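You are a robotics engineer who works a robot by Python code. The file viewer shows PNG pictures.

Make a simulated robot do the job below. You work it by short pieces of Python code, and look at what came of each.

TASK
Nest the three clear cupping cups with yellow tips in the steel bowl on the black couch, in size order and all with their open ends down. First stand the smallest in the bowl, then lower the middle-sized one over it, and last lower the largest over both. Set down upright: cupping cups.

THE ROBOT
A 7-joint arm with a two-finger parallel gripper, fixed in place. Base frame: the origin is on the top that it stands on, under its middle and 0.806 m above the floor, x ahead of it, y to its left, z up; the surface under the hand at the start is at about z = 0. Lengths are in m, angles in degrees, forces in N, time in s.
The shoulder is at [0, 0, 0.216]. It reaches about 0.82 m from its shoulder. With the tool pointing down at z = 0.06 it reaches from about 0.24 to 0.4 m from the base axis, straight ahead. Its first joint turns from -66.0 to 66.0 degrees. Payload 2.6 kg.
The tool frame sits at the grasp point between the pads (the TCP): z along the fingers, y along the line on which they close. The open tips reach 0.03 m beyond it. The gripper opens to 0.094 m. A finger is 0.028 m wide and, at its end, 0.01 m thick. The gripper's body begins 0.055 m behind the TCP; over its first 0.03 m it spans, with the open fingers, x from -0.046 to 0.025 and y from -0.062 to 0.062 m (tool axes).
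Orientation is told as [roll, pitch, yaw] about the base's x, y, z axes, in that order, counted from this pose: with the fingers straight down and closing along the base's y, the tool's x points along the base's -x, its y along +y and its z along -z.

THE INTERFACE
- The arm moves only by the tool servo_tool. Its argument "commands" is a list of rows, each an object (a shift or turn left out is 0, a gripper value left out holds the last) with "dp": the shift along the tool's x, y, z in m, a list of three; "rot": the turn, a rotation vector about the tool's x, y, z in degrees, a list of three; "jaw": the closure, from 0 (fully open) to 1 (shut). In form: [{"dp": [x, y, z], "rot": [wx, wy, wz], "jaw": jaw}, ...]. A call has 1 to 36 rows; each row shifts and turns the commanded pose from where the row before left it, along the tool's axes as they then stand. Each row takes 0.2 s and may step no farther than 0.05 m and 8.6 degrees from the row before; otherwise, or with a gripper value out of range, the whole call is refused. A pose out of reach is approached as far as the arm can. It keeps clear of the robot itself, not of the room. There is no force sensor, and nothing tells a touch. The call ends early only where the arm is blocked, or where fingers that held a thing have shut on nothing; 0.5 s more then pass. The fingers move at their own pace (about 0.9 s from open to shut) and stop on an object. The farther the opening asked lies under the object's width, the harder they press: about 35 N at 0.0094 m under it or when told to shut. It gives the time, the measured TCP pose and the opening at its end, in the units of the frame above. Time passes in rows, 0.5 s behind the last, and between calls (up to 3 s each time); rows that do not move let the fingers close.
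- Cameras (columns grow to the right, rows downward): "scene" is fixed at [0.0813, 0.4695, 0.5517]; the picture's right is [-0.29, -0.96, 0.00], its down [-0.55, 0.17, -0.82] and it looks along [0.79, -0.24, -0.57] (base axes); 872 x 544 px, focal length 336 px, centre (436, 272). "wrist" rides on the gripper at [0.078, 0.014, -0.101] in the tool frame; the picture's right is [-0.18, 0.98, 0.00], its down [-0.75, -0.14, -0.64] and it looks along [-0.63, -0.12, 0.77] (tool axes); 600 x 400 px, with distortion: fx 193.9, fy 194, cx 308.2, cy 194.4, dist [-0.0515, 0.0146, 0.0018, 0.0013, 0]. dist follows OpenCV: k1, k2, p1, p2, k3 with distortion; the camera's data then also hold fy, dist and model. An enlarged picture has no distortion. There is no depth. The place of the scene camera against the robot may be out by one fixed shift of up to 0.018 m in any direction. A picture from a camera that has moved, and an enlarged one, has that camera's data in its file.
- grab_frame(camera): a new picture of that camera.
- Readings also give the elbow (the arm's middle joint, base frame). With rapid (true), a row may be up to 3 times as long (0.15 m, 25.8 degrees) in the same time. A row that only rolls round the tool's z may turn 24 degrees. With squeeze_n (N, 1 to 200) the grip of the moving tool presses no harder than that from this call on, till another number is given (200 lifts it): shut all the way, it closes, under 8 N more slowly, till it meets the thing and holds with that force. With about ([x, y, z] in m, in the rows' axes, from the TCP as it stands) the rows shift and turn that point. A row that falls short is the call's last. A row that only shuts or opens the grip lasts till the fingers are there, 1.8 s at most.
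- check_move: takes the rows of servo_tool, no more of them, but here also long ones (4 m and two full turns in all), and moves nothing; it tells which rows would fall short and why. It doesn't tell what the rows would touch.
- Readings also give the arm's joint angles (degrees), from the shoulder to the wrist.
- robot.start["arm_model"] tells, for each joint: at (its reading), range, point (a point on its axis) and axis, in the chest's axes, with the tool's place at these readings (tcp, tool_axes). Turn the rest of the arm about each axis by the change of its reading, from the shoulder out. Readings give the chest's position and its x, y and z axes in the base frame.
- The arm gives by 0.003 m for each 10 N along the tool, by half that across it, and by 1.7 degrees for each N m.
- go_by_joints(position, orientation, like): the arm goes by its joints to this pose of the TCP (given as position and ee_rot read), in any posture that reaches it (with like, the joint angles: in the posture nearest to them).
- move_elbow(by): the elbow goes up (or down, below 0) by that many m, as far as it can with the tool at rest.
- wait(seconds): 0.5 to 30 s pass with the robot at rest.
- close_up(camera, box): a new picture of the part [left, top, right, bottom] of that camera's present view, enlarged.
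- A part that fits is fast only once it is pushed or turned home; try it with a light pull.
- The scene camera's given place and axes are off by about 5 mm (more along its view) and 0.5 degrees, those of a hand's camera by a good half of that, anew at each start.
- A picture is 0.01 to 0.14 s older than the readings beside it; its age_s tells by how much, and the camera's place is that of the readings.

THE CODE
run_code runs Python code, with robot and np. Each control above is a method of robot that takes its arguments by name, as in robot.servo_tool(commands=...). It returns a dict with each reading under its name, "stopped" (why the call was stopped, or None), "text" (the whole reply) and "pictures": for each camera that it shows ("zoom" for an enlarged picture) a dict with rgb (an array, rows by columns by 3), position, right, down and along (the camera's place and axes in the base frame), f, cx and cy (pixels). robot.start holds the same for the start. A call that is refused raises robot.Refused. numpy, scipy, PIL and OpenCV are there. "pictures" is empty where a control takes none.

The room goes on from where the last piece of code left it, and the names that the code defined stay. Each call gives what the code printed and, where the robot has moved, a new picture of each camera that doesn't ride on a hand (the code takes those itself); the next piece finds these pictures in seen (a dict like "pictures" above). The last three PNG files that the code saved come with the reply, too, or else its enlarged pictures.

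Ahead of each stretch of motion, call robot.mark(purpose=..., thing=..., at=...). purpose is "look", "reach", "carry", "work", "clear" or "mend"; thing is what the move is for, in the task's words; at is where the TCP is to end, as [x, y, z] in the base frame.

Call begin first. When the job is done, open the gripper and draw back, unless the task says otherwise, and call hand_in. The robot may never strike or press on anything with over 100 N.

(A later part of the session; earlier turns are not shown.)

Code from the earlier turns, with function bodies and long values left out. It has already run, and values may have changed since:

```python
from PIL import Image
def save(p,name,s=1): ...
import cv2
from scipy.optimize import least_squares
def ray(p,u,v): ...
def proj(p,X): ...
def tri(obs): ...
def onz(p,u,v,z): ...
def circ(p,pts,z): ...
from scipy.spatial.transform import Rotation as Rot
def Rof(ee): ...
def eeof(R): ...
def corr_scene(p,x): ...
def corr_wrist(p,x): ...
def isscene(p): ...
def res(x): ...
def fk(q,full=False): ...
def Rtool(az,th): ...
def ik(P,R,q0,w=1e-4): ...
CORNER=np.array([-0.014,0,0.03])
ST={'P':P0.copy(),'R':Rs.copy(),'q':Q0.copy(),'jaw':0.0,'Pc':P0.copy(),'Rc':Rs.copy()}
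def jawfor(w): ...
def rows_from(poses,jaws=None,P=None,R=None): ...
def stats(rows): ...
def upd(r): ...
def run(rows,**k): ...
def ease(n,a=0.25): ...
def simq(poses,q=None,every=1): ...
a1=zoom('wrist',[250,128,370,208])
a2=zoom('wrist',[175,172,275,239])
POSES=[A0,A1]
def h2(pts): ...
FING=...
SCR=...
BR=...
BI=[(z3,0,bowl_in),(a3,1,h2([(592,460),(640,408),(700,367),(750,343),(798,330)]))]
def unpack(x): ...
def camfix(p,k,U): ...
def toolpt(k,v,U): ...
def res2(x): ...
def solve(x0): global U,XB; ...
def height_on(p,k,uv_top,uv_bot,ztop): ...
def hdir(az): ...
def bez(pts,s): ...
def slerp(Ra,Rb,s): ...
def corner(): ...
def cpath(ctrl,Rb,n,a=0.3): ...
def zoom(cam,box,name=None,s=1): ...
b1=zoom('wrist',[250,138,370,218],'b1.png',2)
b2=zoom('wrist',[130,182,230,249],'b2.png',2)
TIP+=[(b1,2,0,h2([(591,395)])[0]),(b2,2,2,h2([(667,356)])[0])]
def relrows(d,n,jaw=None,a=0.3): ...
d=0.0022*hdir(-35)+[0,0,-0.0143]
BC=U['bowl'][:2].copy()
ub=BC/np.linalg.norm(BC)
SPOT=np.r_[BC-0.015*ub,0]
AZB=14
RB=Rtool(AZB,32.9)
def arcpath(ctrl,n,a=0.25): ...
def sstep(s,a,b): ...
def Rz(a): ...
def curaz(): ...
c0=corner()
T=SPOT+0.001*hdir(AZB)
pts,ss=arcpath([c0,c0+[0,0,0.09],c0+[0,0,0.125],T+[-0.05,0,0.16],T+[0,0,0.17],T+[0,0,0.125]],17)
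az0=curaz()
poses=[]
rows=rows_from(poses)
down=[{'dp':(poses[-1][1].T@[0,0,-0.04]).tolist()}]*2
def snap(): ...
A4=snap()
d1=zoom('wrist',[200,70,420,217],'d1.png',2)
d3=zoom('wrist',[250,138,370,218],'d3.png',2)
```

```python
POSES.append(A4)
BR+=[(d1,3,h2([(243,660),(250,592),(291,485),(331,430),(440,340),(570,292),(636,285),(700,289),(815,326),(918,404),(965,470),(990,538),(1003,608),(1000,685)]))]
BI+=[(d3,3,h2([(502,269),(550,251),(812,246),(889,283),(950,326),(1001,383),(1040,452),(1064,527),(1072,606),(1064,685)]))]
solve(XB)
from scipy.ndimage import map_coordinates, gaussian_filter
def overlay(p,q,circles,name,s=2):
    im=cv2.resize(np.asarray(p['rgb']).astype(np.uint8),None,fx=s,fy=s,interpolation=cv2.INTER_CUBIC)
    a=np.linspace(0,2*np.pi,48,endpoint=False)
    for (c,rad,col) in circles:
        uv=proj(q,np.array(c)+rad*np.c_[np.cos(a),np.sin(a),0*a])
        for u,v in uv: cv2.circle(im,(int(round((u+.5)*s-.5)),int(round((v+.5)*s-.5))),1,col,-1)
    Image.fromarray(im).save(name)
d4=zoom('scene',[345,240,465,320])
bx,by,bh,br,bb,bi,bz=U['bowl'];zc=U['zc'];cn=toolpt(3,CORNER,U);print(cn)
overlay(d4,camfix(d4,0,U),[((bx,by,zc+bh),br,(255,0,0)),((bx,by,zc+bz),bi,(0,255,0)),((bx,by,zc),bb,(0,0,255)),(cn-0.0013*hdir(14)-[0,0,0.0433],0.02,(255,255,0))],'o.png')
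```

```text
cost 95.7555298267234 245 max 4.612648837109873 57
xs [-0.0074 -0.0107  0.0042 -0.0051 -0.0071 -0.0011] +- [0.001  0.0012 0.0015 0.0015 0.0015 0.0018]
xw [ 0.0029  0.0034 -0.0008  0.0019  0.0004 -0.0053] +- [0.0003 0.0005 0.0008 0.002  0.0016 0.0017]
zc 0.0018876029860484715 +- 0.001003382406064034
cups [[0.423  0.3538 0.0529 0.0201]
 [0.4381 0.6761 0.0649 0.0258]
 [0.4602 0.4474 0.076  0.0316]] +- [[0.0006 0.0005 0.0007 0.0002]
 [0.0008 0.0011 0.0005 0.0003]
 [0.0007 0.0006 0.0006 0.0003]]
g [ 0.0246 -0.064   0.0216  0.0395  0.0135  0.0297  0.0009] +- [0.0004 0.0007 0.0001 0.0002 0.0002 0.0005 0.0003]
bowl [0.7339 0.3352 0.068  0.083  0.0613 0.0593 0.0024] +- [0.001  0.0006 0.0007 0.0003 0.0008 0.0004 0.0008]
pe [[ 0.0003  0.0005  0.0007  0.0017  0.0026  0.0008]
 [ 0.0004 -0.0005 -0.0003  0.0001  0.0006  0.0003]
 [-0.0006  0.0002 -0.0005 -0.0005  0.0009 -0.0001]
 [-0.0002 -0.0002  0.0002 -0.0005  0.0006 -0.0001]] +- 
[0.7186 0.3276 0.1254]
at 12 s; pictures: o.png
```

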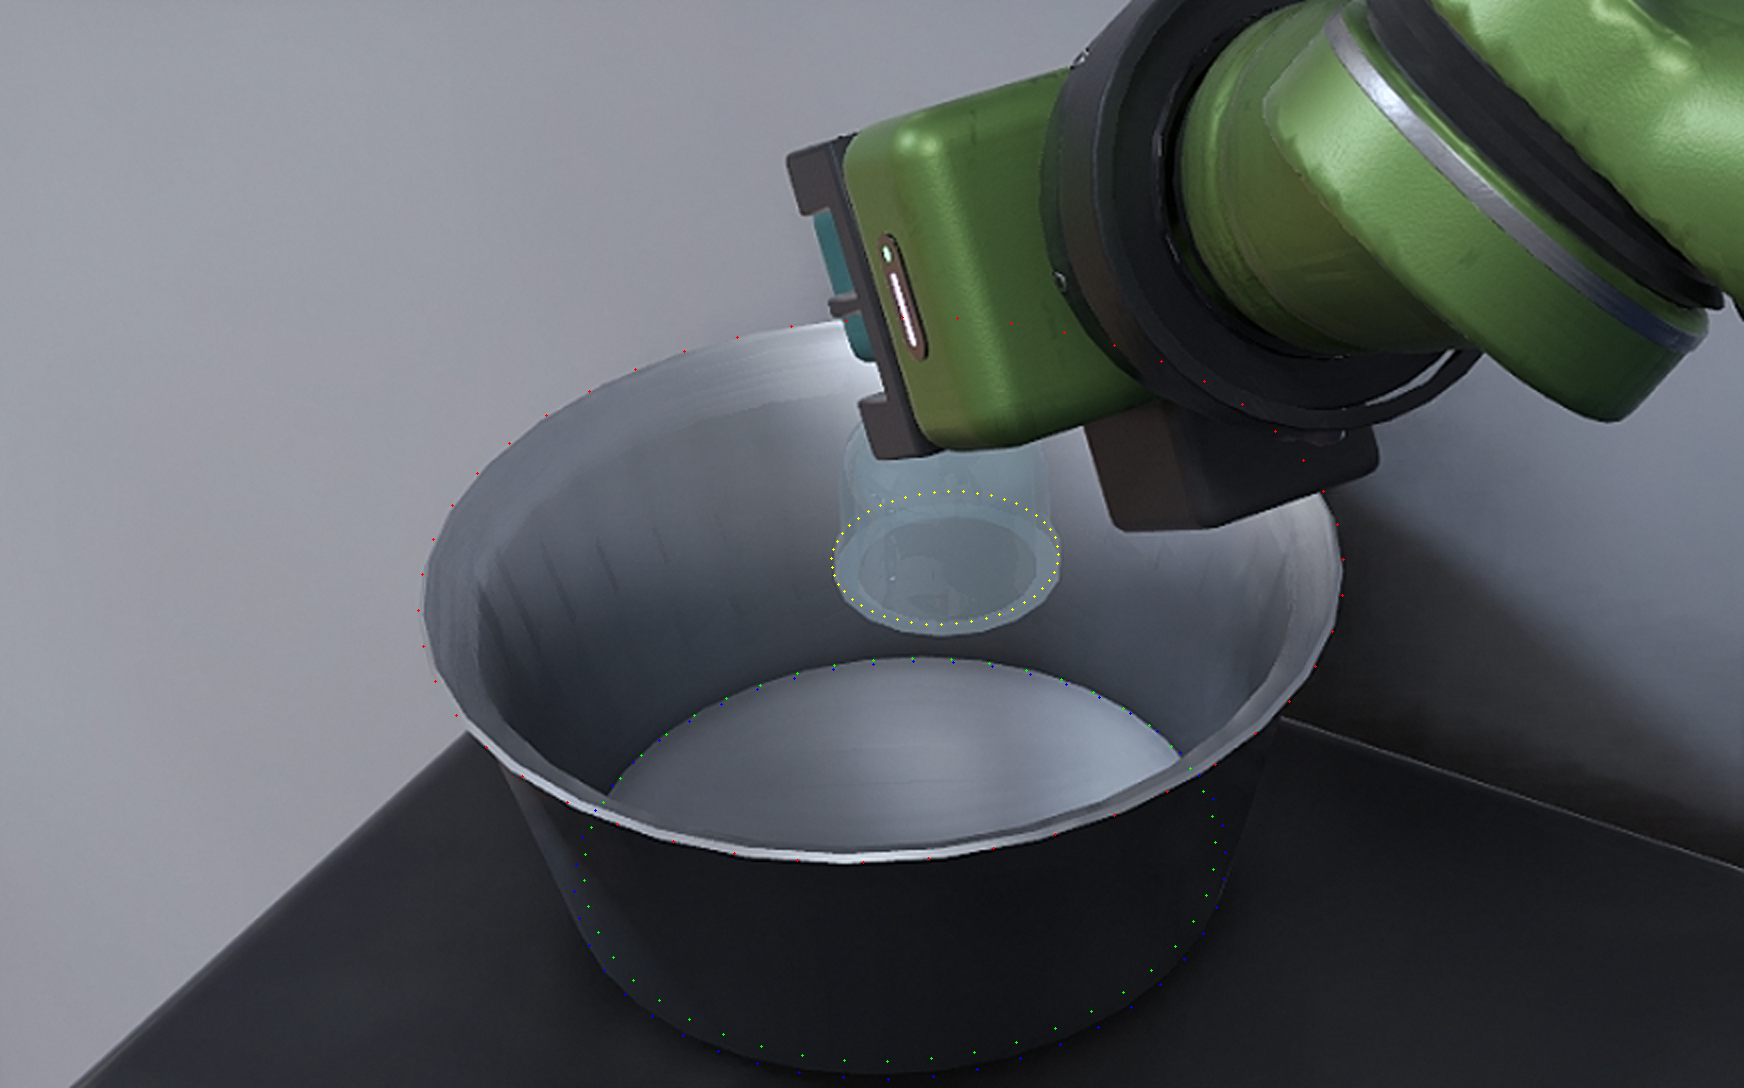

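```python
d=np.array([0.001,0.0005,0.0480-0.1253])
rows=relrows(d,8,a=0.4);print(stats(rows))
r=run(rows);A5=snap()
e1=zoom('wrist',[250,138,370,218],'e1.png',2)
e2=zoom('scene',[345,240,465,320],'e2.png')
e3=zoom('wrist',[180,50,440,223],'e3.png',2)
```

```text
Traceback (most recent call last):
  File "code19", line 3, in <module>
    rows=relrows(d,8,a=0.4);print(stats(rows))
                                  ~~~~~^^^^^^
  File "code8", line 12, in stats
    def stats(rows): return len(rows),round(max(np.linalg.norm(r['dp']) for r in rows),4),round(max(np.linalg.norm(r['rot']) for r in rows),2)
                                                                                                ~~~^^^^^^^^^^^^^^^^^^^^^^^^^^^^^^^^^^^^^^^^
  File "code8", line 12, in <genexpr>
    def stats(rows): return len(rows),round(max(np.linalg.norm(r['dp']) for r in rows),4),round(max(np.linalg.norm(r['rot']) for r in rows),2)
                                                                                                                   ~^^^^^^^
KeyError: 'rot'
at 12 s; pictures: none, as the robot has not moved
```

```python
def stats(rows): return len(rows),round(max(np.linalg.norm(r.get('dp',0)) for r in rows),4),round(max(np.linalg.norm(r.get('rot',0)) for r in rows),2)
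print(stats(rows))
r=run(rows);A5=snap()
e1=zoom('wrist',[250,138,370,218],'e1.png',2)
e2=zoom('scene',[345,240,465,320],'e2.png')
e3=zoom('wrist',[180,50,440,223],'e3.png',2)
```

```text
(8, np.float64(0.0161), np.float64(0.0))
stopped None t 14.3 P [0.7015 0.325  0.0782] corner [0.7188 0.3291 0.0503] az/th/roll [13.71 32.5   0.27] open 0.0087 q [ -20.4   77.8   26.7   33.4  -83.3   28.4 -129.5] elbow [0.2801, 0.1171, 0.2567]
at 14 s; pictures: scene, e1.png, e2.png, e3.png
```

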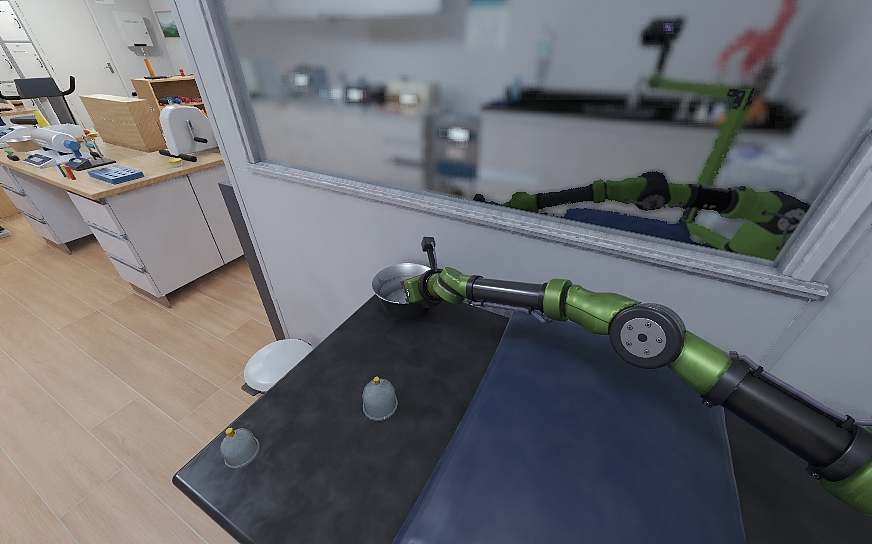

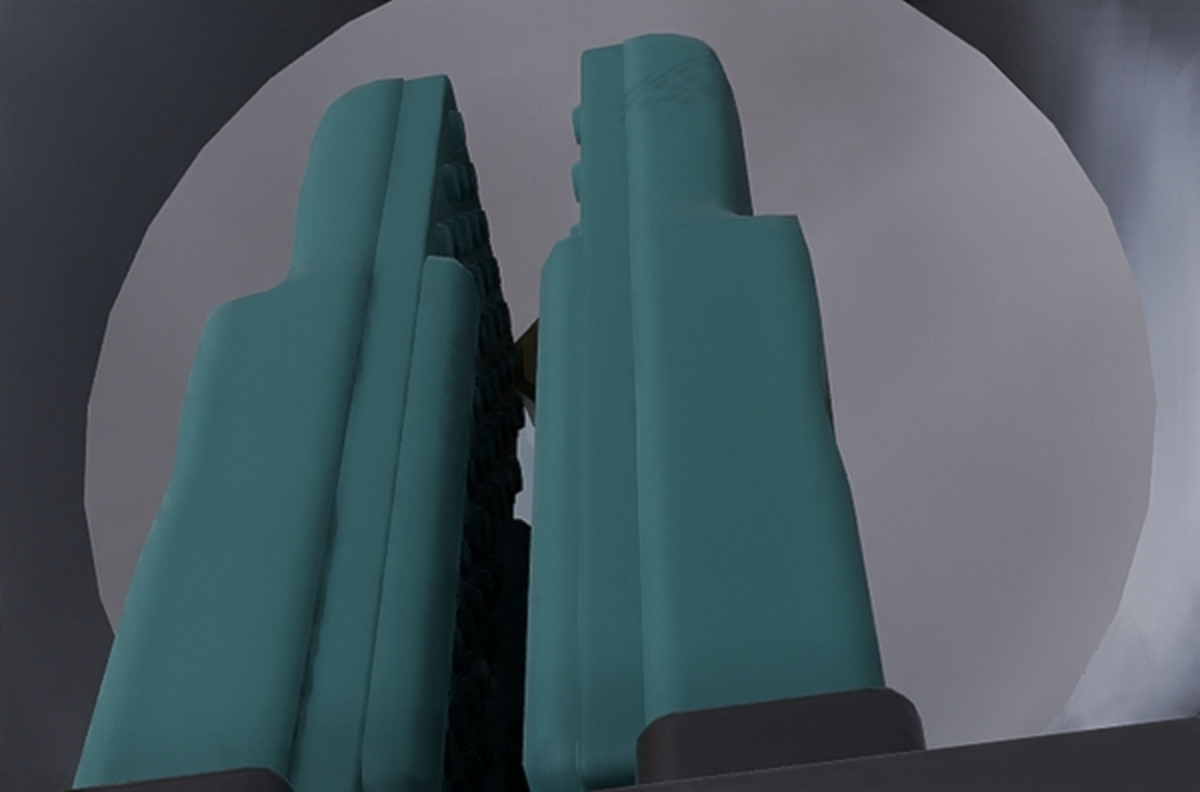

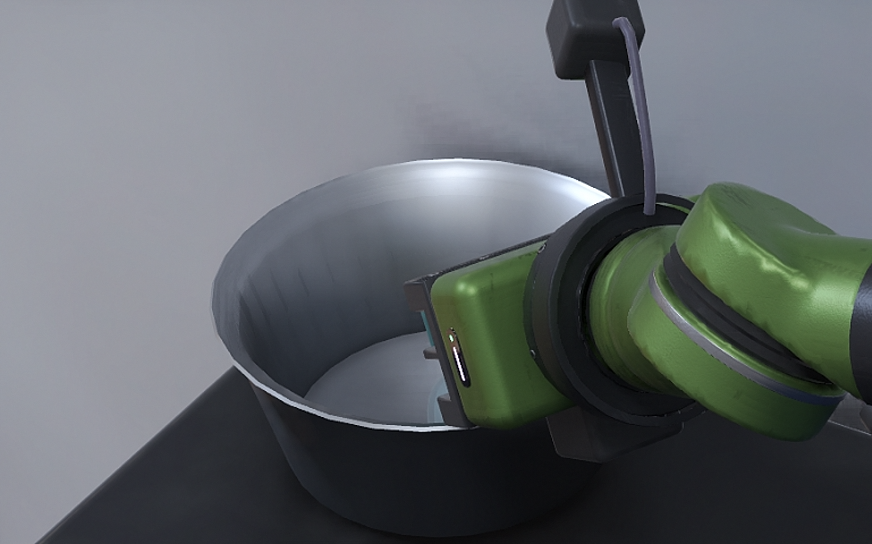

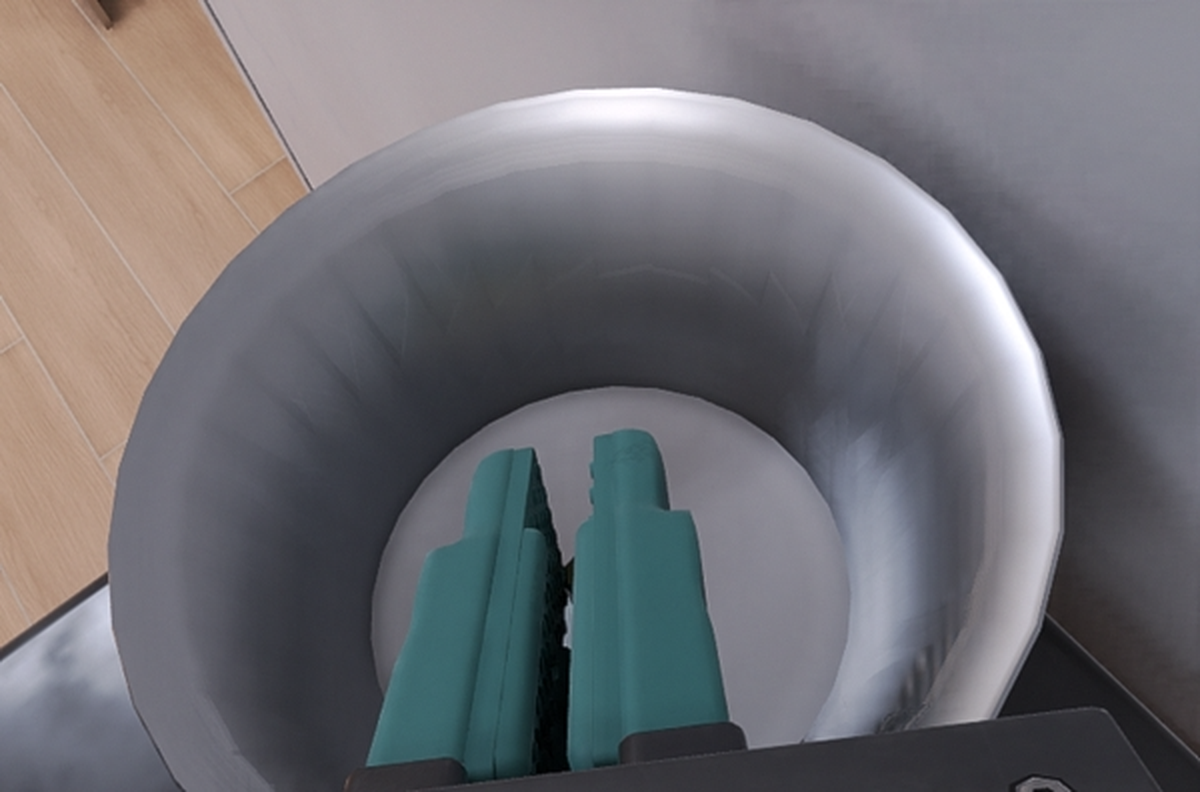

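```python
robot.mark(purpose='clear',thing='smallest cupping cup',at=(ST['P']+[-0.02,0,0.07]).tolist())
r=run([{'jaw':jawfor(0.036)}]);A6=snap()
f1=zoom('wrist',[250,138,370,218],'f1.png',2)
f2=zoom('scene',[345,240,465,320],'f2.png')
f3=zoom('wrist',[180,50,440,223],'f3.png',2)
```

```text
stopped None t 15.0 P [0.7021 0.3243 0.0765] corner [0.7193 0.3285 0.0485] az/th/roll [13.81 32.6   0.27] open 0.0353 q [ -20.3   77.7   26.3   34.   -83.6   28.1 -128.6] elbow [0.2855, 0.1186, 0.2571]
at 15 s; pictures: scene, f1.png, f2.png, f3.png
```

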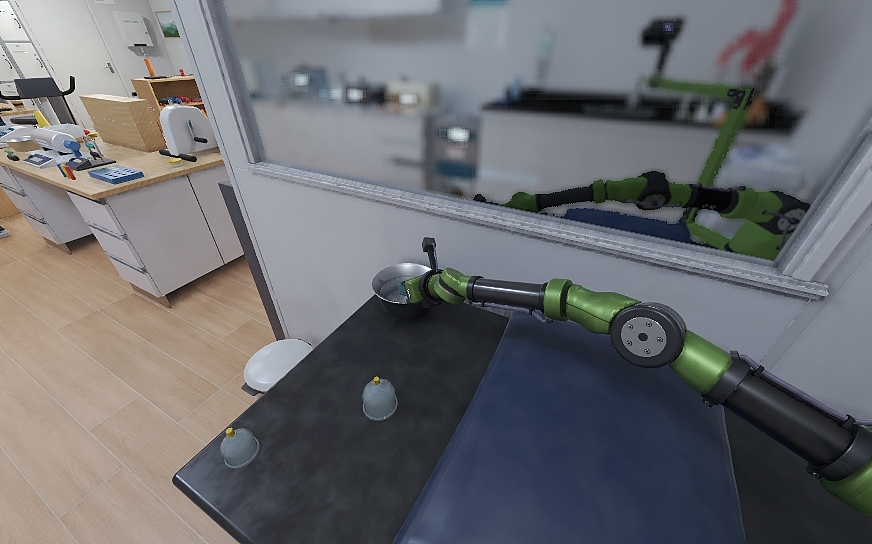

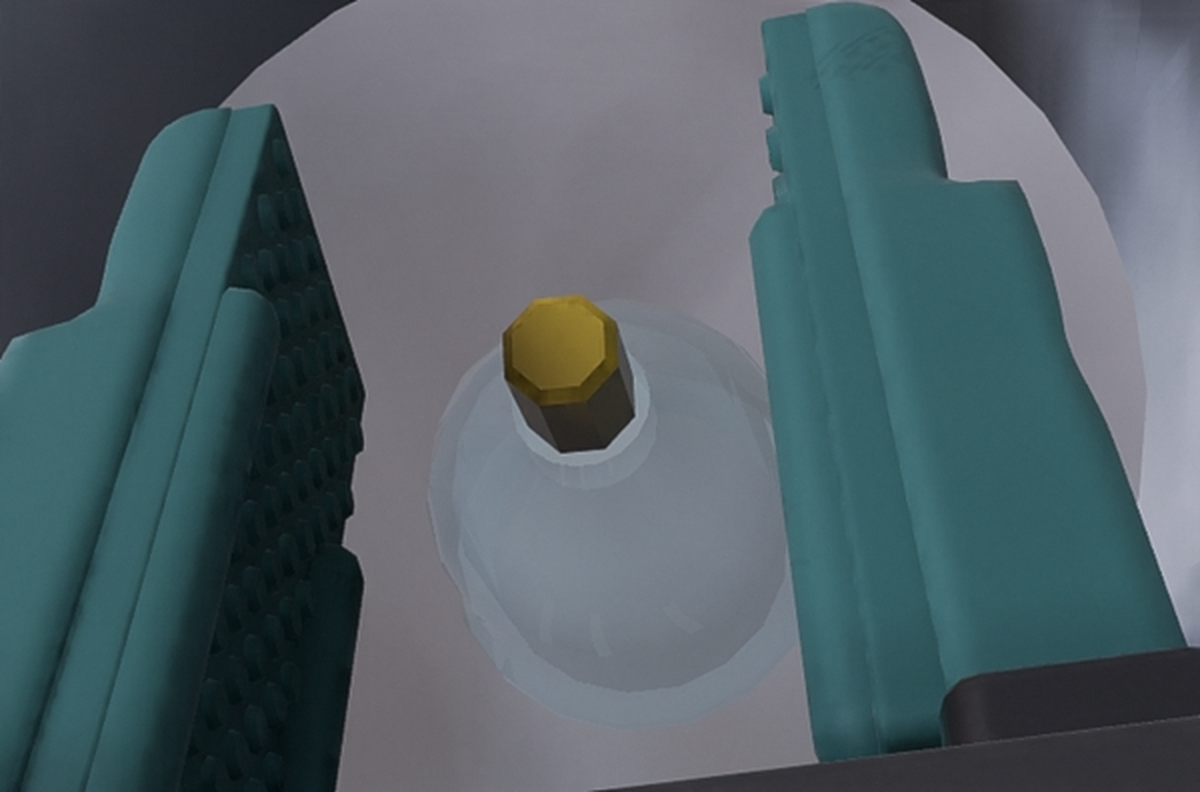

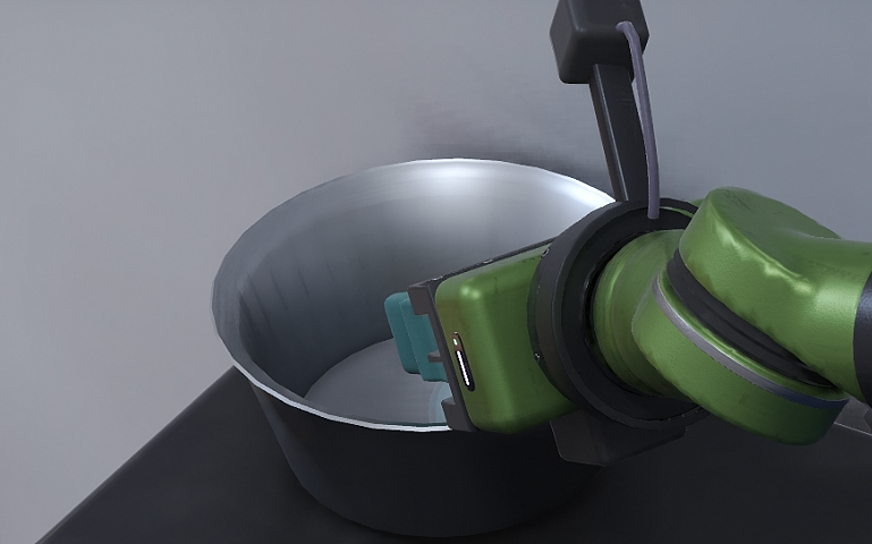

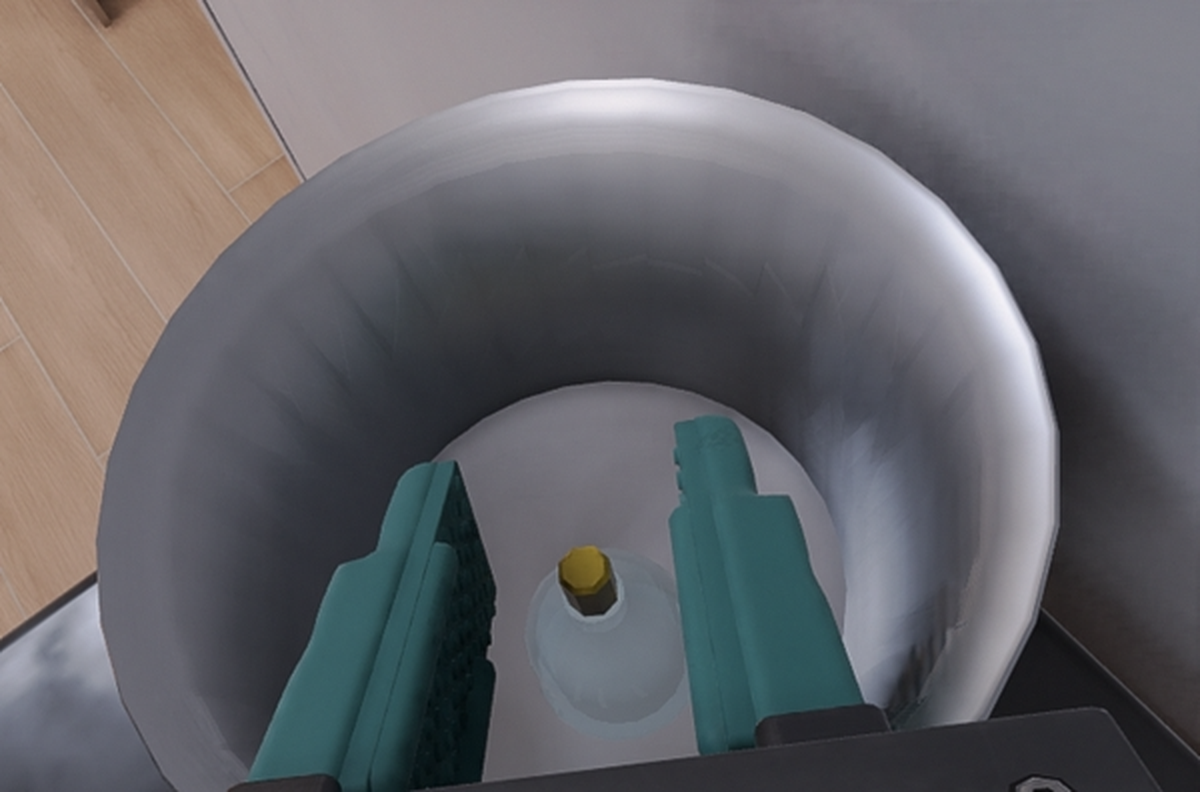

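```python
def edgepts(p,q,c,rad,angs,w=6,minc=4):
    g=gaussian_filter(np.asarray(p['rgb']).astype(float),(0.8,0.8,0));out=[]
    H,W=g.shape[:2]
    for a in np.radians(angs):
        e=np.array([np.cos(a),np.sin(a),0]);uv=proj(q,np.array([c+rad*e,c+rad*e+0.001*np.array([-e[1],e[0],0])]));t=uv[1]-uv[0];t/=np.linalg.norm(t);nrm=np.array([t[1],-t[0]])
        s_=np.arange(-w,w+.01,0.1);P=uv[0]+s_[:,None]*nrm
        if P.min()<1 or P[:,0].max()>W-2 or P[:,1].max()>H-2: continue
        col=np.stack([map_coordinates(g[...,k],[P[:,1],P[:,0]],order=3) for k in range(3)],1)
        if ((col[:,1]-col[:,0])>18).any(): continue
        dg=np.linalg.norm(np.gradient(col,0.1,axis=0),axis=1);i=dg.argmax()
        if dg[i]>minc and 3<i<len(s_)-4: out.append(tuple(P[i]))
    return out
def addpose(A,pic_floor,pic_rim=None,az=14):
    global XB,U
    POSES.append(A);k=len(POSES)-1;XB=np.r_[XB,np.zeros(6)];U=unpack(XB)
    bx,by,bh,br,bb,bi,bz=U['bowl'];zc=U['zc']
    e=edgepts(pic_floor,camfix(pic_floor,k,U),np.array([bx,by,zc+bz]),bi,az+np.arange(-110,111,9));BI.append((pic_floor,k,e));n1=len(e);n2=0
    if pic_rim is not None:
        e=edgepts(pic_rim,camfix(pic_rim,k,U),np.array([bx,by,zc+bh]),br,az+np.arange(-100,101,10));BR.append((pic_rim,k,e));n2=len(e)
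    print('pose',k,n1,n2);return k
k5=addpose(A5,e3,e3);k6=addpose(A6,f3,f3)
solve(XB)
def s_in_bowl():
    q=camfix(f1,k6,U)
    return onz(q,*h2([(559,346)])[0],U['zc']+0.004+U['cups'][0,2]),circ(q,h2([(503,678),(567,714),(638,728),(708,719),(768,688)]),U['zc']+0.004)
print(s_in_bowl(),toolpt(k5,CORNER,U),toolpt(k6,CORNER,U))
AZM=48;RM=Rtool(AZM,29)
GM=np.r_[U['cups'][1,:2],U['zc']+U['cups'][1,2]-0.0097]+0.001*hdir(AZM)
c0=corner();pre=GM+[0,0,0.022]-0.004*hdir(AZM)
pts,ss=arcpath([c0,c0+[-0.005,0,0.08],c0+[-0.01,0,0.125],[0.64,0.52,0.15],pre+[0.0,-0.02,0.06],pre],18)
poses=[]
for p,s_ in zip(pts,ss):
    R=slerp(ST['R'],RM,np.clip((np.degrees(np.arctan2(p[1],p[0]))-24.6)/(np.degrees(np.arctan2(pre[1],pre[0]))-24.6),0,1));poses.append((p-R@CORNER,R))
rows=rows_from(poses);print(stats(rows));print(pts);simq(poses,every=2)
print(robot.check_move(commands=rows+[{'dp':(RM.T@(GM-pre+0.002*hdir(AZM))).tolist()}])['text'])
```

```text
pose 4 24 21
pose 5 15 21
cost 113.2441069712596 338 max 4.228792842265534 69
xs [-0.008  -0.0105  0.0049 -0.0052 -0.0072 -0.0004] +- [0.0009 0.0012 0.0016 0.0015 0.0015 0.0017]
xw [ 0.0029  0.0035 -0.0011  0.002   0.0005 -0.0056] +- [0.0003 0.0005 0.0008 0.0019 0.0016 0.0017]
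zc 0.0016037654445229795 +- 0.0009856643711192582
cups [[0.4231 0.354  0.0531 0.0201]
 [0.438  0.6769 0.0651 0.0258]
 [0.4603 0.4478 0.0761 0.0316]] +- [[0.0006 0.0004 0.0007 0.0002]
 [0.0008 0.001  0.0005 0.0003]
 [0.0007 0.0005 0.0006 0.0003]]
g [ 0.0246 -0.0643  0.0216  0.0396  0.0135  0.0296  0.0009] +- [0.0004 0.0008 0.0001 0.0002 0.0002 0.0006 0.0003]
bowl [0.7348 0.3355 0.068  0.0831 0.0616 0.0596 0.0022] +- [0.0007 0.0004 0.0007 0.0003 0.0007 0.0003 0.0008]
pe [[ 0.0003  0.0004  0.0009  0.0017  0.0023  0.001 ]
 [ 0.0005 -0.0004 -0.0004  0.      0.0009  0.0005]
 [-0.0004  0.0003 -0.0006 -0.0005  0.0009 -0.    ]
 [ 0.0003 -0.      0.0003 -0.0002 -0.0007 -0.0001]
 [-0.0001 -0.0001  0.0005  0.0002  0.0001 -0.    ]
 [-0.0005 -0.0002 -0.0006 -0.0003  0.0011 -0.    ]] +- 
(array([0.7176, 0.3269, 0.0587]), (array([0.7206, 0.3266, 0.0226]), np.float64(0.00011918586069839879))) [0.7187 0.3291 0.0508] [0.7188 0.3283 0.048 ]
(18, np.float64(0.0379), np.float64(2.99))
[[0.7191 0.3285 0.0528]
 [0.7182 0.3286 0.0657]
 [0.7159 0.3305 0.087 ]
 [0.7088 0.3413 0.1139]
 [0.6921 0.369  0.1343]
 [0.6719 0.4008 0.1431]
 [0.6501 0.4327 0.1464]
 [0.6272 0.4639 0.1468]
 [0.6034 0.4944 0.1453]
 [0.5787 0.5241 0.1424]
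 [0.5532 0.5529 0.1382]
 [0.5271 0.581  0.1326]
 [0.5004 0.6081 0.1254]
 [0.4736 0.6342 0.1156]
 [0.4534 0.6537 0.1047]
 [0.4409 0.6667 0.0931]
 [0.4364 0.6731 0.0829]
 [0.436  0.6747 0.079 ]]
0 [0.7018 0.3243 0.0808] [ -28.   76.    0.   34.  -46.   21. -138.] 0.0
2 [0.6986 0.3263 0.115 ] [ -28.   71.    0.   36.  -43.   23. -143.] 0.0
4 [0.675  0.3637 0.1622] [ -31.   66.    0.   38.  -39.   25. -148.] 0.0
6 [0.6334 0.4254 0.174 ] [ -37.   63.    0.   41.  -40.   24. -147.] 0.0
8 [0.5873 0.4852 0.1728] [ -42.   63.    0.   43.  -42.   22. -144.] 0.0
10 [0.5379 0.542  0.1655] [ -48.   63.    0.   44.  -44.   21. -141.] 0.0
12 [0.4861 0.5955 0.1524] [ -54.   66.    0.   42.  -45.   19. -139.] 0.0
14 [0.44   0.6398 0.1316] [ -58.   70.    0.   37.  -46.   19. -139.] 0.0
16 [0.4234 0.6587 0.1097] [ -60.   75.    0.   32.  -45.   19. -140.] 0.0
17 [0.423  0.6602 0.1058] [ -60.   76.    0.   31.  -45.   19. -140.] 0.0
every row is in reach
at 15 s; pictures: scene
```

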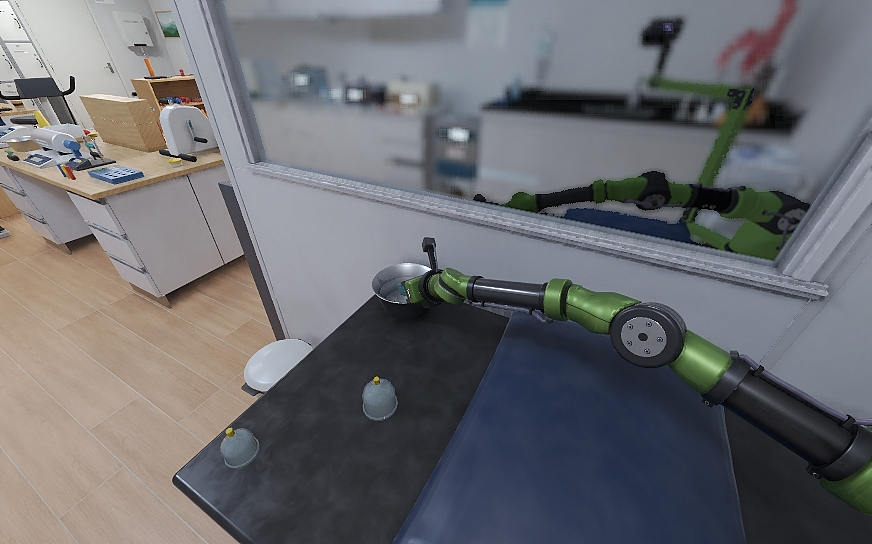

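```python
robot.mark(purpose='reach',thing='middle-sized cupping cup',at=(GM-RM@CORNER).tolist())
r=run(rows);A7=snap();print(pre)
h1=zoom('wrist',[250,138,370,218],'h1.png',2)
h2_=zoom('scene',[185,400,305,480],'h2.png')
h3=zoom('scene',[345,240,465,320],'h3.png')
```

```text
stopped None t 18.9 P [0.4238 0.6595 0.1062] corner [0.4368 0.674  0.0794] az/th/roll [48.1 28.9  0. ] open 0.0353 q [ -51.5   78.    33.1   31.3  -89.9   27.6 -129.9] elbow [0.1803, 0.2497, 0.2602]
[0.436  0.6747 0.079 ]
at 19 s; pictures: scene, h1.png, h2.png, h3.png
```

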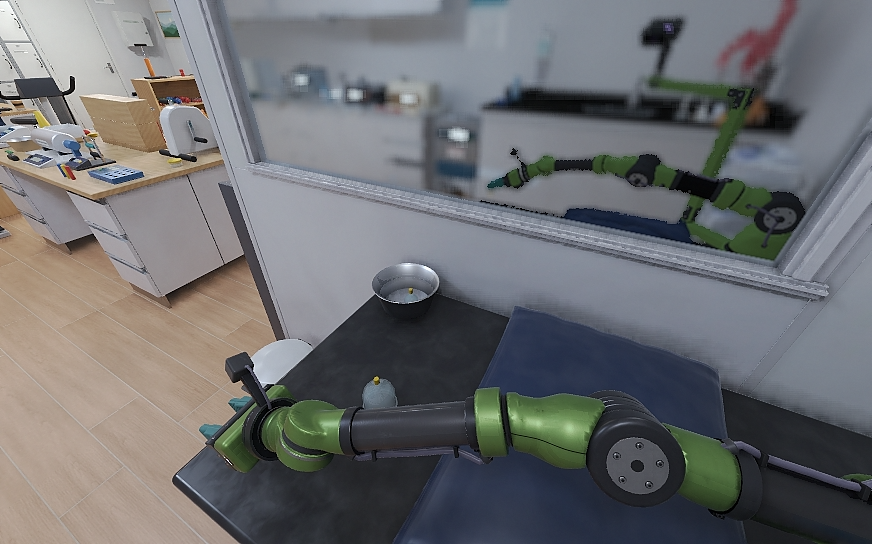

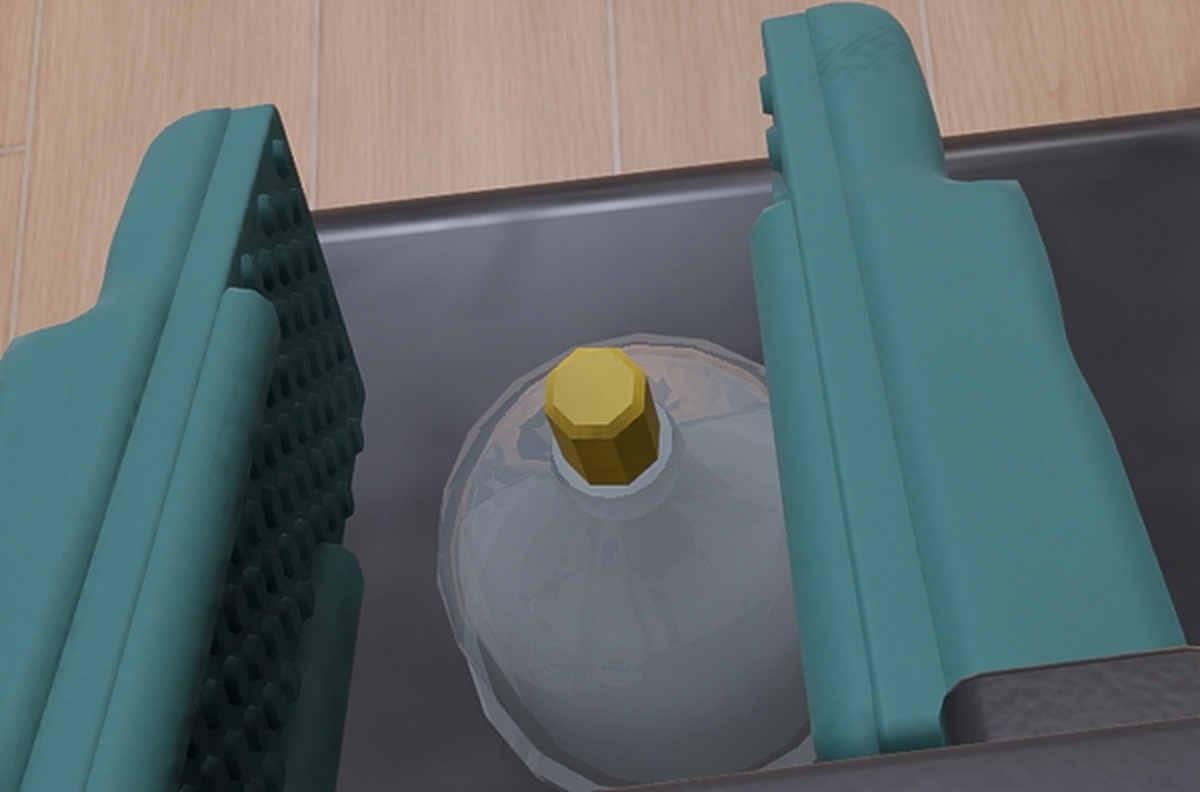

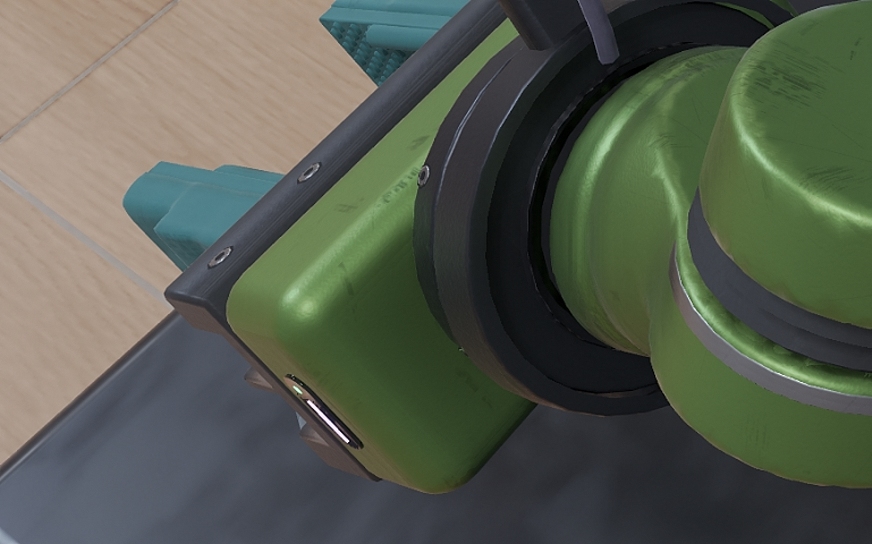

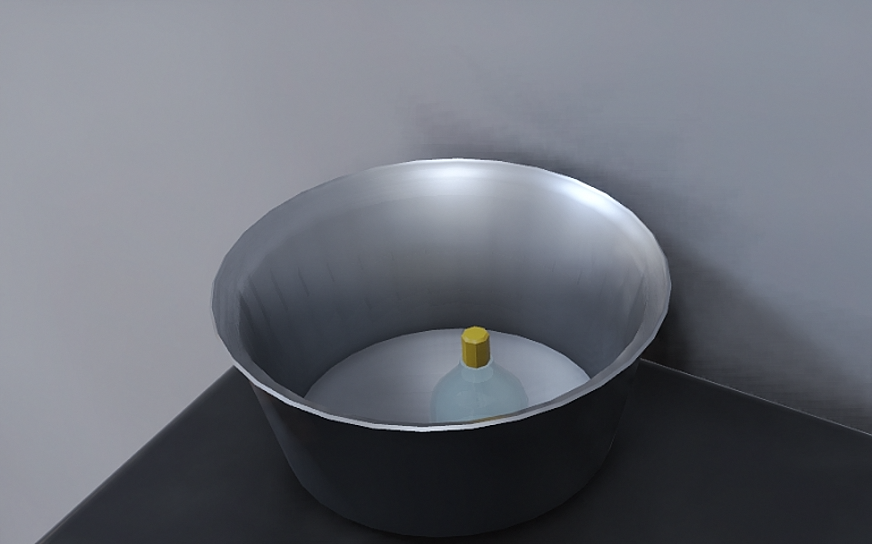

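```python
POSES.append(A7);k7=len(POSES)-1
TIP+=[(h1,k7,1,h2([(595,387)])[0])]
SCR+=[(h2_,k7,0,(219,257)),(h2_,k7,1,(308,172))]
FING+=[(h1,k7,(1,-1),h2([(274,104)])[0],1),(h1,k7,(1,1),h2([(762,21)])[0],1),(h1,k7,(-1,-1),h2([(365,393)])[0],1.5)]
solve(XB)
cn=toolpt(k7,CORNER,U);X=onz(camfix(h1,k7,U),*h2([(595,387)])[0],U['zc']+U['cups'][1,2]);print(cn,X,'lat',(X-cn)@A7['R'][:,1],'fwd',(X-cn)@hdir(AZM))
print('S in bowl',tri([(camfix(f1,k6,U),*h2([(559,346)])[0]),(camfix(h3,0,U),475.5,334)]))
# tip width as a depth check
def yellow(p,uv,rad=45):
    im=np.asarray(p['rgb']).astype(float);m=((im[...,0]+im[...,1])/2-im[...,2]);return m
for p,k,a,b_,zt in ((b1,2,(540,400),(645,398),U['zc']+U['cups'][0,2]),(h1,k7,(545,394),(648,391),U['zc']+U['cups'][1,2]),(f1,k6,(503,352),(619,344),U['zc']+0.004+U['cups'][0,2])):
    q=camfix(p,k,U);a,b_=h2([a,b_]);print(np.linalg.norm(onz(q,*a,zt-0.001)-onz(q,*b_,zt-0.001)))
```

```text
cost 169.9092510796774 356 max 7.728509935849303 73
xs [-0.0074 -0.0097  0.0055 -0.0049 -0.0054 -0.0024] +- [0.0007 0.0009 0.001  0.0013 0.0013 0.0013]
xw [ 0.0032  0.0038 -0.0007  0.0002  0.0013 -0.0031] +- [0.0002 0.0004 0.0006 0.0021 0.0014 0.0015]
zc 0.0007267511797758413 +- 0.0009318286088468599
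cups [[0.4229 0.3542 0.0533 0.0201]
 [0.439  0.6778 0.0651 0.0261]
 [0.4605 0.448  0.0761 0.0317]] +- [[0.0006 0.0003 0.0007 0.0002]
 [0.0006 0.0006 0.0004 0.0003]
 [0.0006 0.0003 0.0006 0.0003]]
g [ 0.0245 -0.0645  0.0217  0.0396  0.0135  0.0297  0.0011] +- [0.0004 0.0006 0.0001 0.0001 0.0003 0.0005 0.0002]
bowl [0.7343 0.335  0.0681 0.0831 0.0614 0.0595 0.0023] +- [0.0007 0.0004 0.0007 0.0002 0.0007 0.0003 0.0008]
pe [[ 0.0001  0.0001  0.0005  0.0009  0.0076  0.0005]
 [ 0.0008 -0.0003 -0.0006  0.0002 -0.001   0.0003]
 [-0.0001  0.0005 -0.0006 -0.0006  0.0006  0.0001]
 [ 0.0003 -0.      0.0003 -0.0002 -0.0009 -0.0001]
 [-0.0001 -0.      0.0004  0.0002  0.0001  0.    ]
 [-0.0005 -0.0001 -0.0006 -0.0003  0.001  -0.    ]
 [-0.0002 -0.0001  0.0002 -0.0026  0.0046 -0.0006]] +- 
[0.4365 0.6739 0.0796] [0.4392 0.6781 0.0658] lat -0.0008050671676548961 fwd 0.004965228024621023
S in bowl (array([0.7181, 0.327 , 0.0559]), [np.float64(3.43723854543672e-05), np.float64(3.437238545431916e-05)])
0.009381040488511069
0.009700776269163469
0.00939257003832912
at 19 s; pictures: none, as the robot has not moved
```

```python
from scipy.spatial import ConvexHull
def ycontour(p,uv,rad=70,up=6):
    im=np.asarray(p['rgb']).astype(np.float32);u0,v0=max(0,int(uv[0]-rad)),max(0,int(uv[1]-rad));im=im[v0:int(uv[1]+rad),u0:int(uv[0]+rad*1.8)]
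    big=cv2.resize(im,None,fx=up,fy=up,interpolation=cv2.INTER_CUBIC)
    m=((big[...,0]-big[...,2])>18)&(big[...,2]<0.72*big[...,1])
    m=cv2.morphologyEx(m.astype(np.uint8),cv2.MORPH_OPEN,np.ones((9,9),np.uint8))
    cs,_=cv2.findContours(m,cv2.RETR_EXTERNAL,cv2.CHAIN_APPROX_NONE);c=max(cs,key=cv2.contourArea)[:,0,:].astype(float)
    cen=c.mean(0);c=c[::12];g=big@np.array([.2,.3,.5],np.float32);out=[]
    for pt in c:
        n_=(pt-cen)/np.linalg.norm(pt-cen);s_=np.arange(-9,14,0.5);P=pt+s_[:,None]*n_;v=map_coordinates(g,[P[:,1],P[:,0]],order=1,mode='nearest');i=np.abs(np.gradient(gaussian_filter(v,2))).argmax();out.append(P[i])
    return (np.array(out)+.5)/up-.5+[u0,v0]
def sil(q,c,ph,r,pts,L=0.0118):
    a=ph+np.arange(8)*np.pi/4;e=np.c_[np.cos(a),np.sin(a),0*a]
    V=np.vstack([c+0.8*r*e,c+r*e-[0,0,0.001],c+r*e-[0,0,L]]);h=ConvexHull(proj(q,V)).equations
    return (pts@h[:,:2].T+h[:,2]).max(1)
def fittip(p,k,uv,zt):
    q=camfix(p,k,U);pts=ycontour(p,uv);X=onz(q,*uv,zt);best=None
    for ph in (0,0.26,0.52):
        s_=least_squares(lambda x:sil(q,np.array([x[0],x[1],zt]),x[2],x[3],pts),[X[0],X[1],ph,0.005],x_scale=[1e-3,1e-3,.1,1e-3],loss='soft_l1',f_scale=0.3)
        if best is None or s_.cost<best.cost: best=s_
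    return best.x,np.median(np.abs(best.fun))
zc=U['zc'];H=U['cups'][:,2]
for nm,p,k,uv,zt in (('a1',a1,1,(292.5,209.5),zc+H[0]),('b1',b1,2,(295,197),zc+H[0]),('a2',a2,1,(181,163),zc+H[2]),('b2',b2,2,(333,178),zc+H[2]),('f1',f1,k6,(279,173),0.0565),('h1',h1,k7,(297,193),zc+H[1])):
    x,m=fittip(p,k,uv,zt);print(nm,x[:2],round(np.degrees(x[2])%45,1),round(x[3]*1000,3),round(m,2))
```

```text
a1 [0.4228 0.3543] 30.3 5.039 0.17
b1 [0.4228 0.354 ] 30.3 5.041 0.17
a2 [0.4604 0.4479] 34.0 5.048 0.24
b2 [0.4605 0.448 ] 33.3 5.072 0.29
f1 [0.7194 0.3276] 26.1 4.084 3.26
h1 [0.439  0.6781] 17.3 5.066 0.22
at 19 s; pictures: none, as the robot has not moved
```

```python
def tool_y(p,k,uv,zt=0.0297):
    q=camfix(p,k,U);o,d=ray(q,*h2([uv])[0]);Rk=Rot.from_rotvec(U['pe'][k][3:]).as_matrix()@POSES[k]['R'];o=Rk.T@(o-toolpt(k,(0,0,0),U));d=Rk.T@d;return o+d*(zt-o[2])/d[2]
print(tool_y(e1,k5,(446,74)),tool_y(e1,k5,(583,51)),tool_y(h1,k7,(274,104)),tool_y(h1,k7,(762,21)))
d=np.array([0.4391,0.6781,0.0565])+0.001*hdir(AZM)-cn
rows=relrows(d,4,jawfor(0.024),a=0.4)+[{'jaw':1.0}];print(d)
r=run(rows,squeeze_n=15);A8=snap()
i1=zoom('wrist',[250,138,370,218],'i1.png',2)
i2=zoom('scene',[185,400,305,480],'i2.png')
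```

```text
[ 0.0144 -0.0033  0.0297] [0.0144 0.0071 0.0297] [ 0.0143 -0.019   0.0297] [0.0142 0.0186 0.0297]
[ 0.0032  0.005  -0.0231]
stopped None t 21.6 P [0.4266 0.6631 0.0831] corner [0.4396 0.6776 0.0563] az/th/roll [48.21 28.9  -0.05] open 0.0084 q [ -53.    83.2   34.5   24.5  -87.7   27.1 -134.4] elbow [0.1742, 0.2573, 0.2304]
at 22 s; pictures: scene, i1.png, i2.png
```

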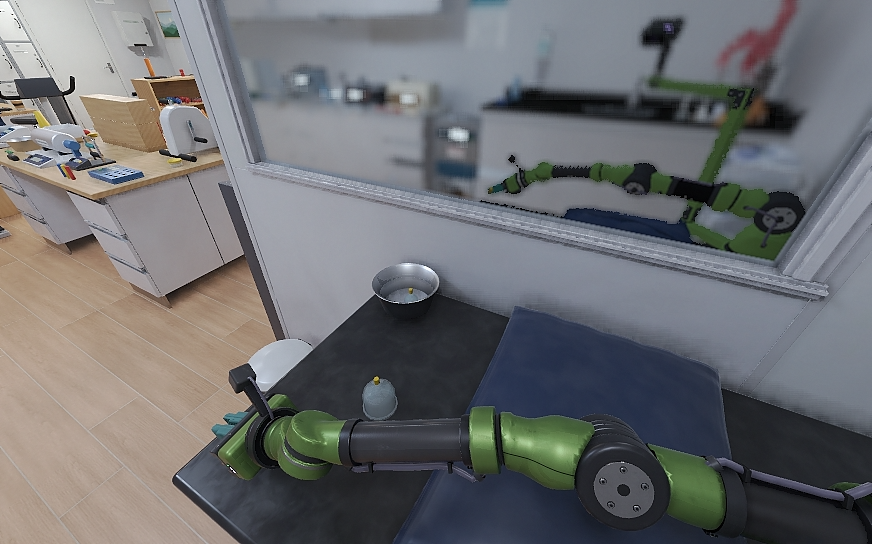

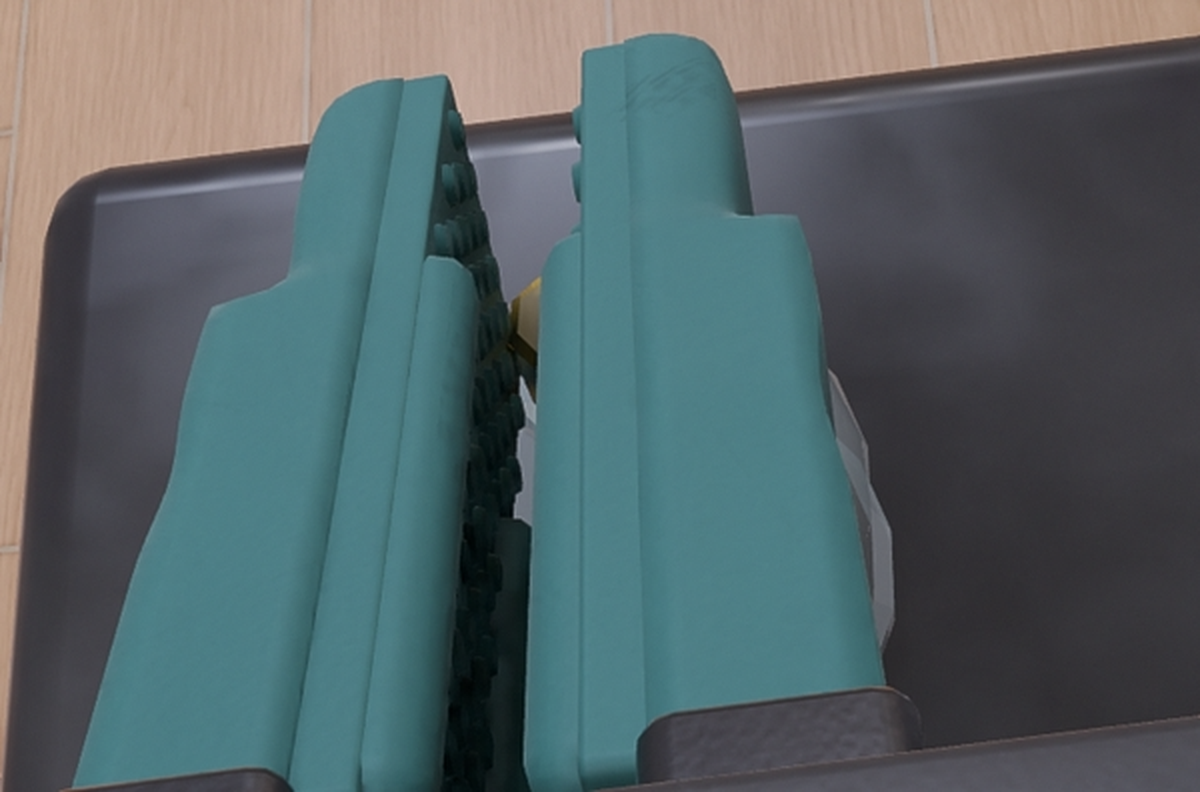

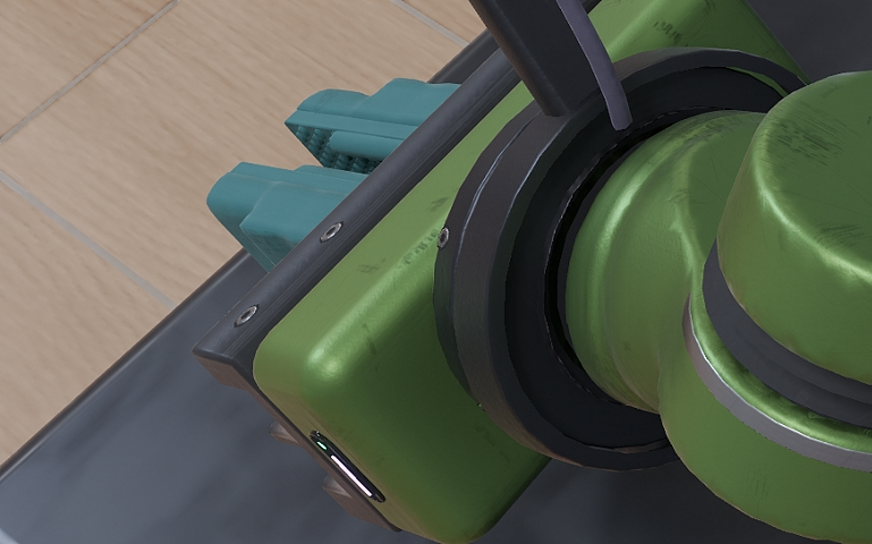

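```python
def held_tip(pic,A,uv,h):
    q=corr_wrist(pic,U['xw']);cn=A['P']+A['R']@CORNER;X=onz(q,*h2([uv])[0],cn[2]+h);z=A['R'][:,2];hd=hdir(np.degrees(np.arctan2(z[1],z[0])));return (X-cn)@hd,(X-cn)@A['R'][:,1]
print('M',held_tip(i1,A8,(511,323),0.0088),'S',held_tip(e1,A5,(515,367),0.008))
SXY=np.array([0.7181,0.3270,0])
yv=lambda az:hdir(az-90)
AZB=14;T=SXY-0.0019*yv(AZB)+0.0003*hdir(AZB)
c0=corner();az0=curaz()
pts,ss=arcpath([c0,c0+[0,-0.002,0.08],c0+[0,-0.01,0.125],[0.63,0.55,0.18],T+[-0.01,0.03,0.18],T+[0,0,0.185],T+[0,0,0.126]],20)
a0=np.degrees(np.arctan2(c0[1],c0[0]));a1_=np.degrees(np.arctan2(T[1],T[0]))
poses=[]
for p in pts:
    f=np.clip((np.degrees(np.arctan2(p[1],p[0]))-a0)/(a1_-a0),0,1);R=Rz((AZB-az0)*f)@ST['R'];poses.append((p-R@CORNER,R))
rows=rows_from(poses);print(stats(rows))
dist=np.linalg.norm(pts[:,:2]-U['bowl'][:2],axis=1);near=(dist>0.04)&(dist<0.115);clr=(pts[near,2]-0.056-0.07).min();print('rim clearance',clr)
chk=robot.check_move(commands=rows+[{'dp':(poses[-1][1].T@[0,0,-0.068]).tolist()}])['text'];print(chk)
if 'every row is in reach' in chk and clr>0.02:
    robot.mark(purpose='carry',thing='middle-sized cupping cup',at=(T+[0,0,0.060]-poses[-1][1]@CORNER).tolist())
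    r=run(rows);A9=snap();print(T)
    j1=zoom('wrist',[250,138,370,218],'j1.png',2)
    j2=zoom('scene',[345,240,465,320],'j2.png',2)
    j3=zoom('wrist',[180,50,440,223],'j3.png',2)
```

```text
M (np.float64(-0.00020426987612455597), np.float64(-0.0030372842999373643)) S (np.float64(-0.002217976220615884), np.float64(-0.002592695175837178))
(20, np.float64(0.035), np.float64(2.75))
rim clearance 0.04684359985362932
every row is in reach
stopped None t 26.0 P [0.6977 0.3251 0.1543] corner [0.7165 0.3297 0.1274] az/th/roll [13.87 29.3   0.1 ] open 0.0084 q [ -18.2   69.    30.1   40.2  -88.6   30.8 -127. ] elbow [0.2777, 0.1062, 0.3069]
[0.7179 0.3289 0.    ]
at 26 s; pictures: scene, j1.png, j2.png, j3.png
```

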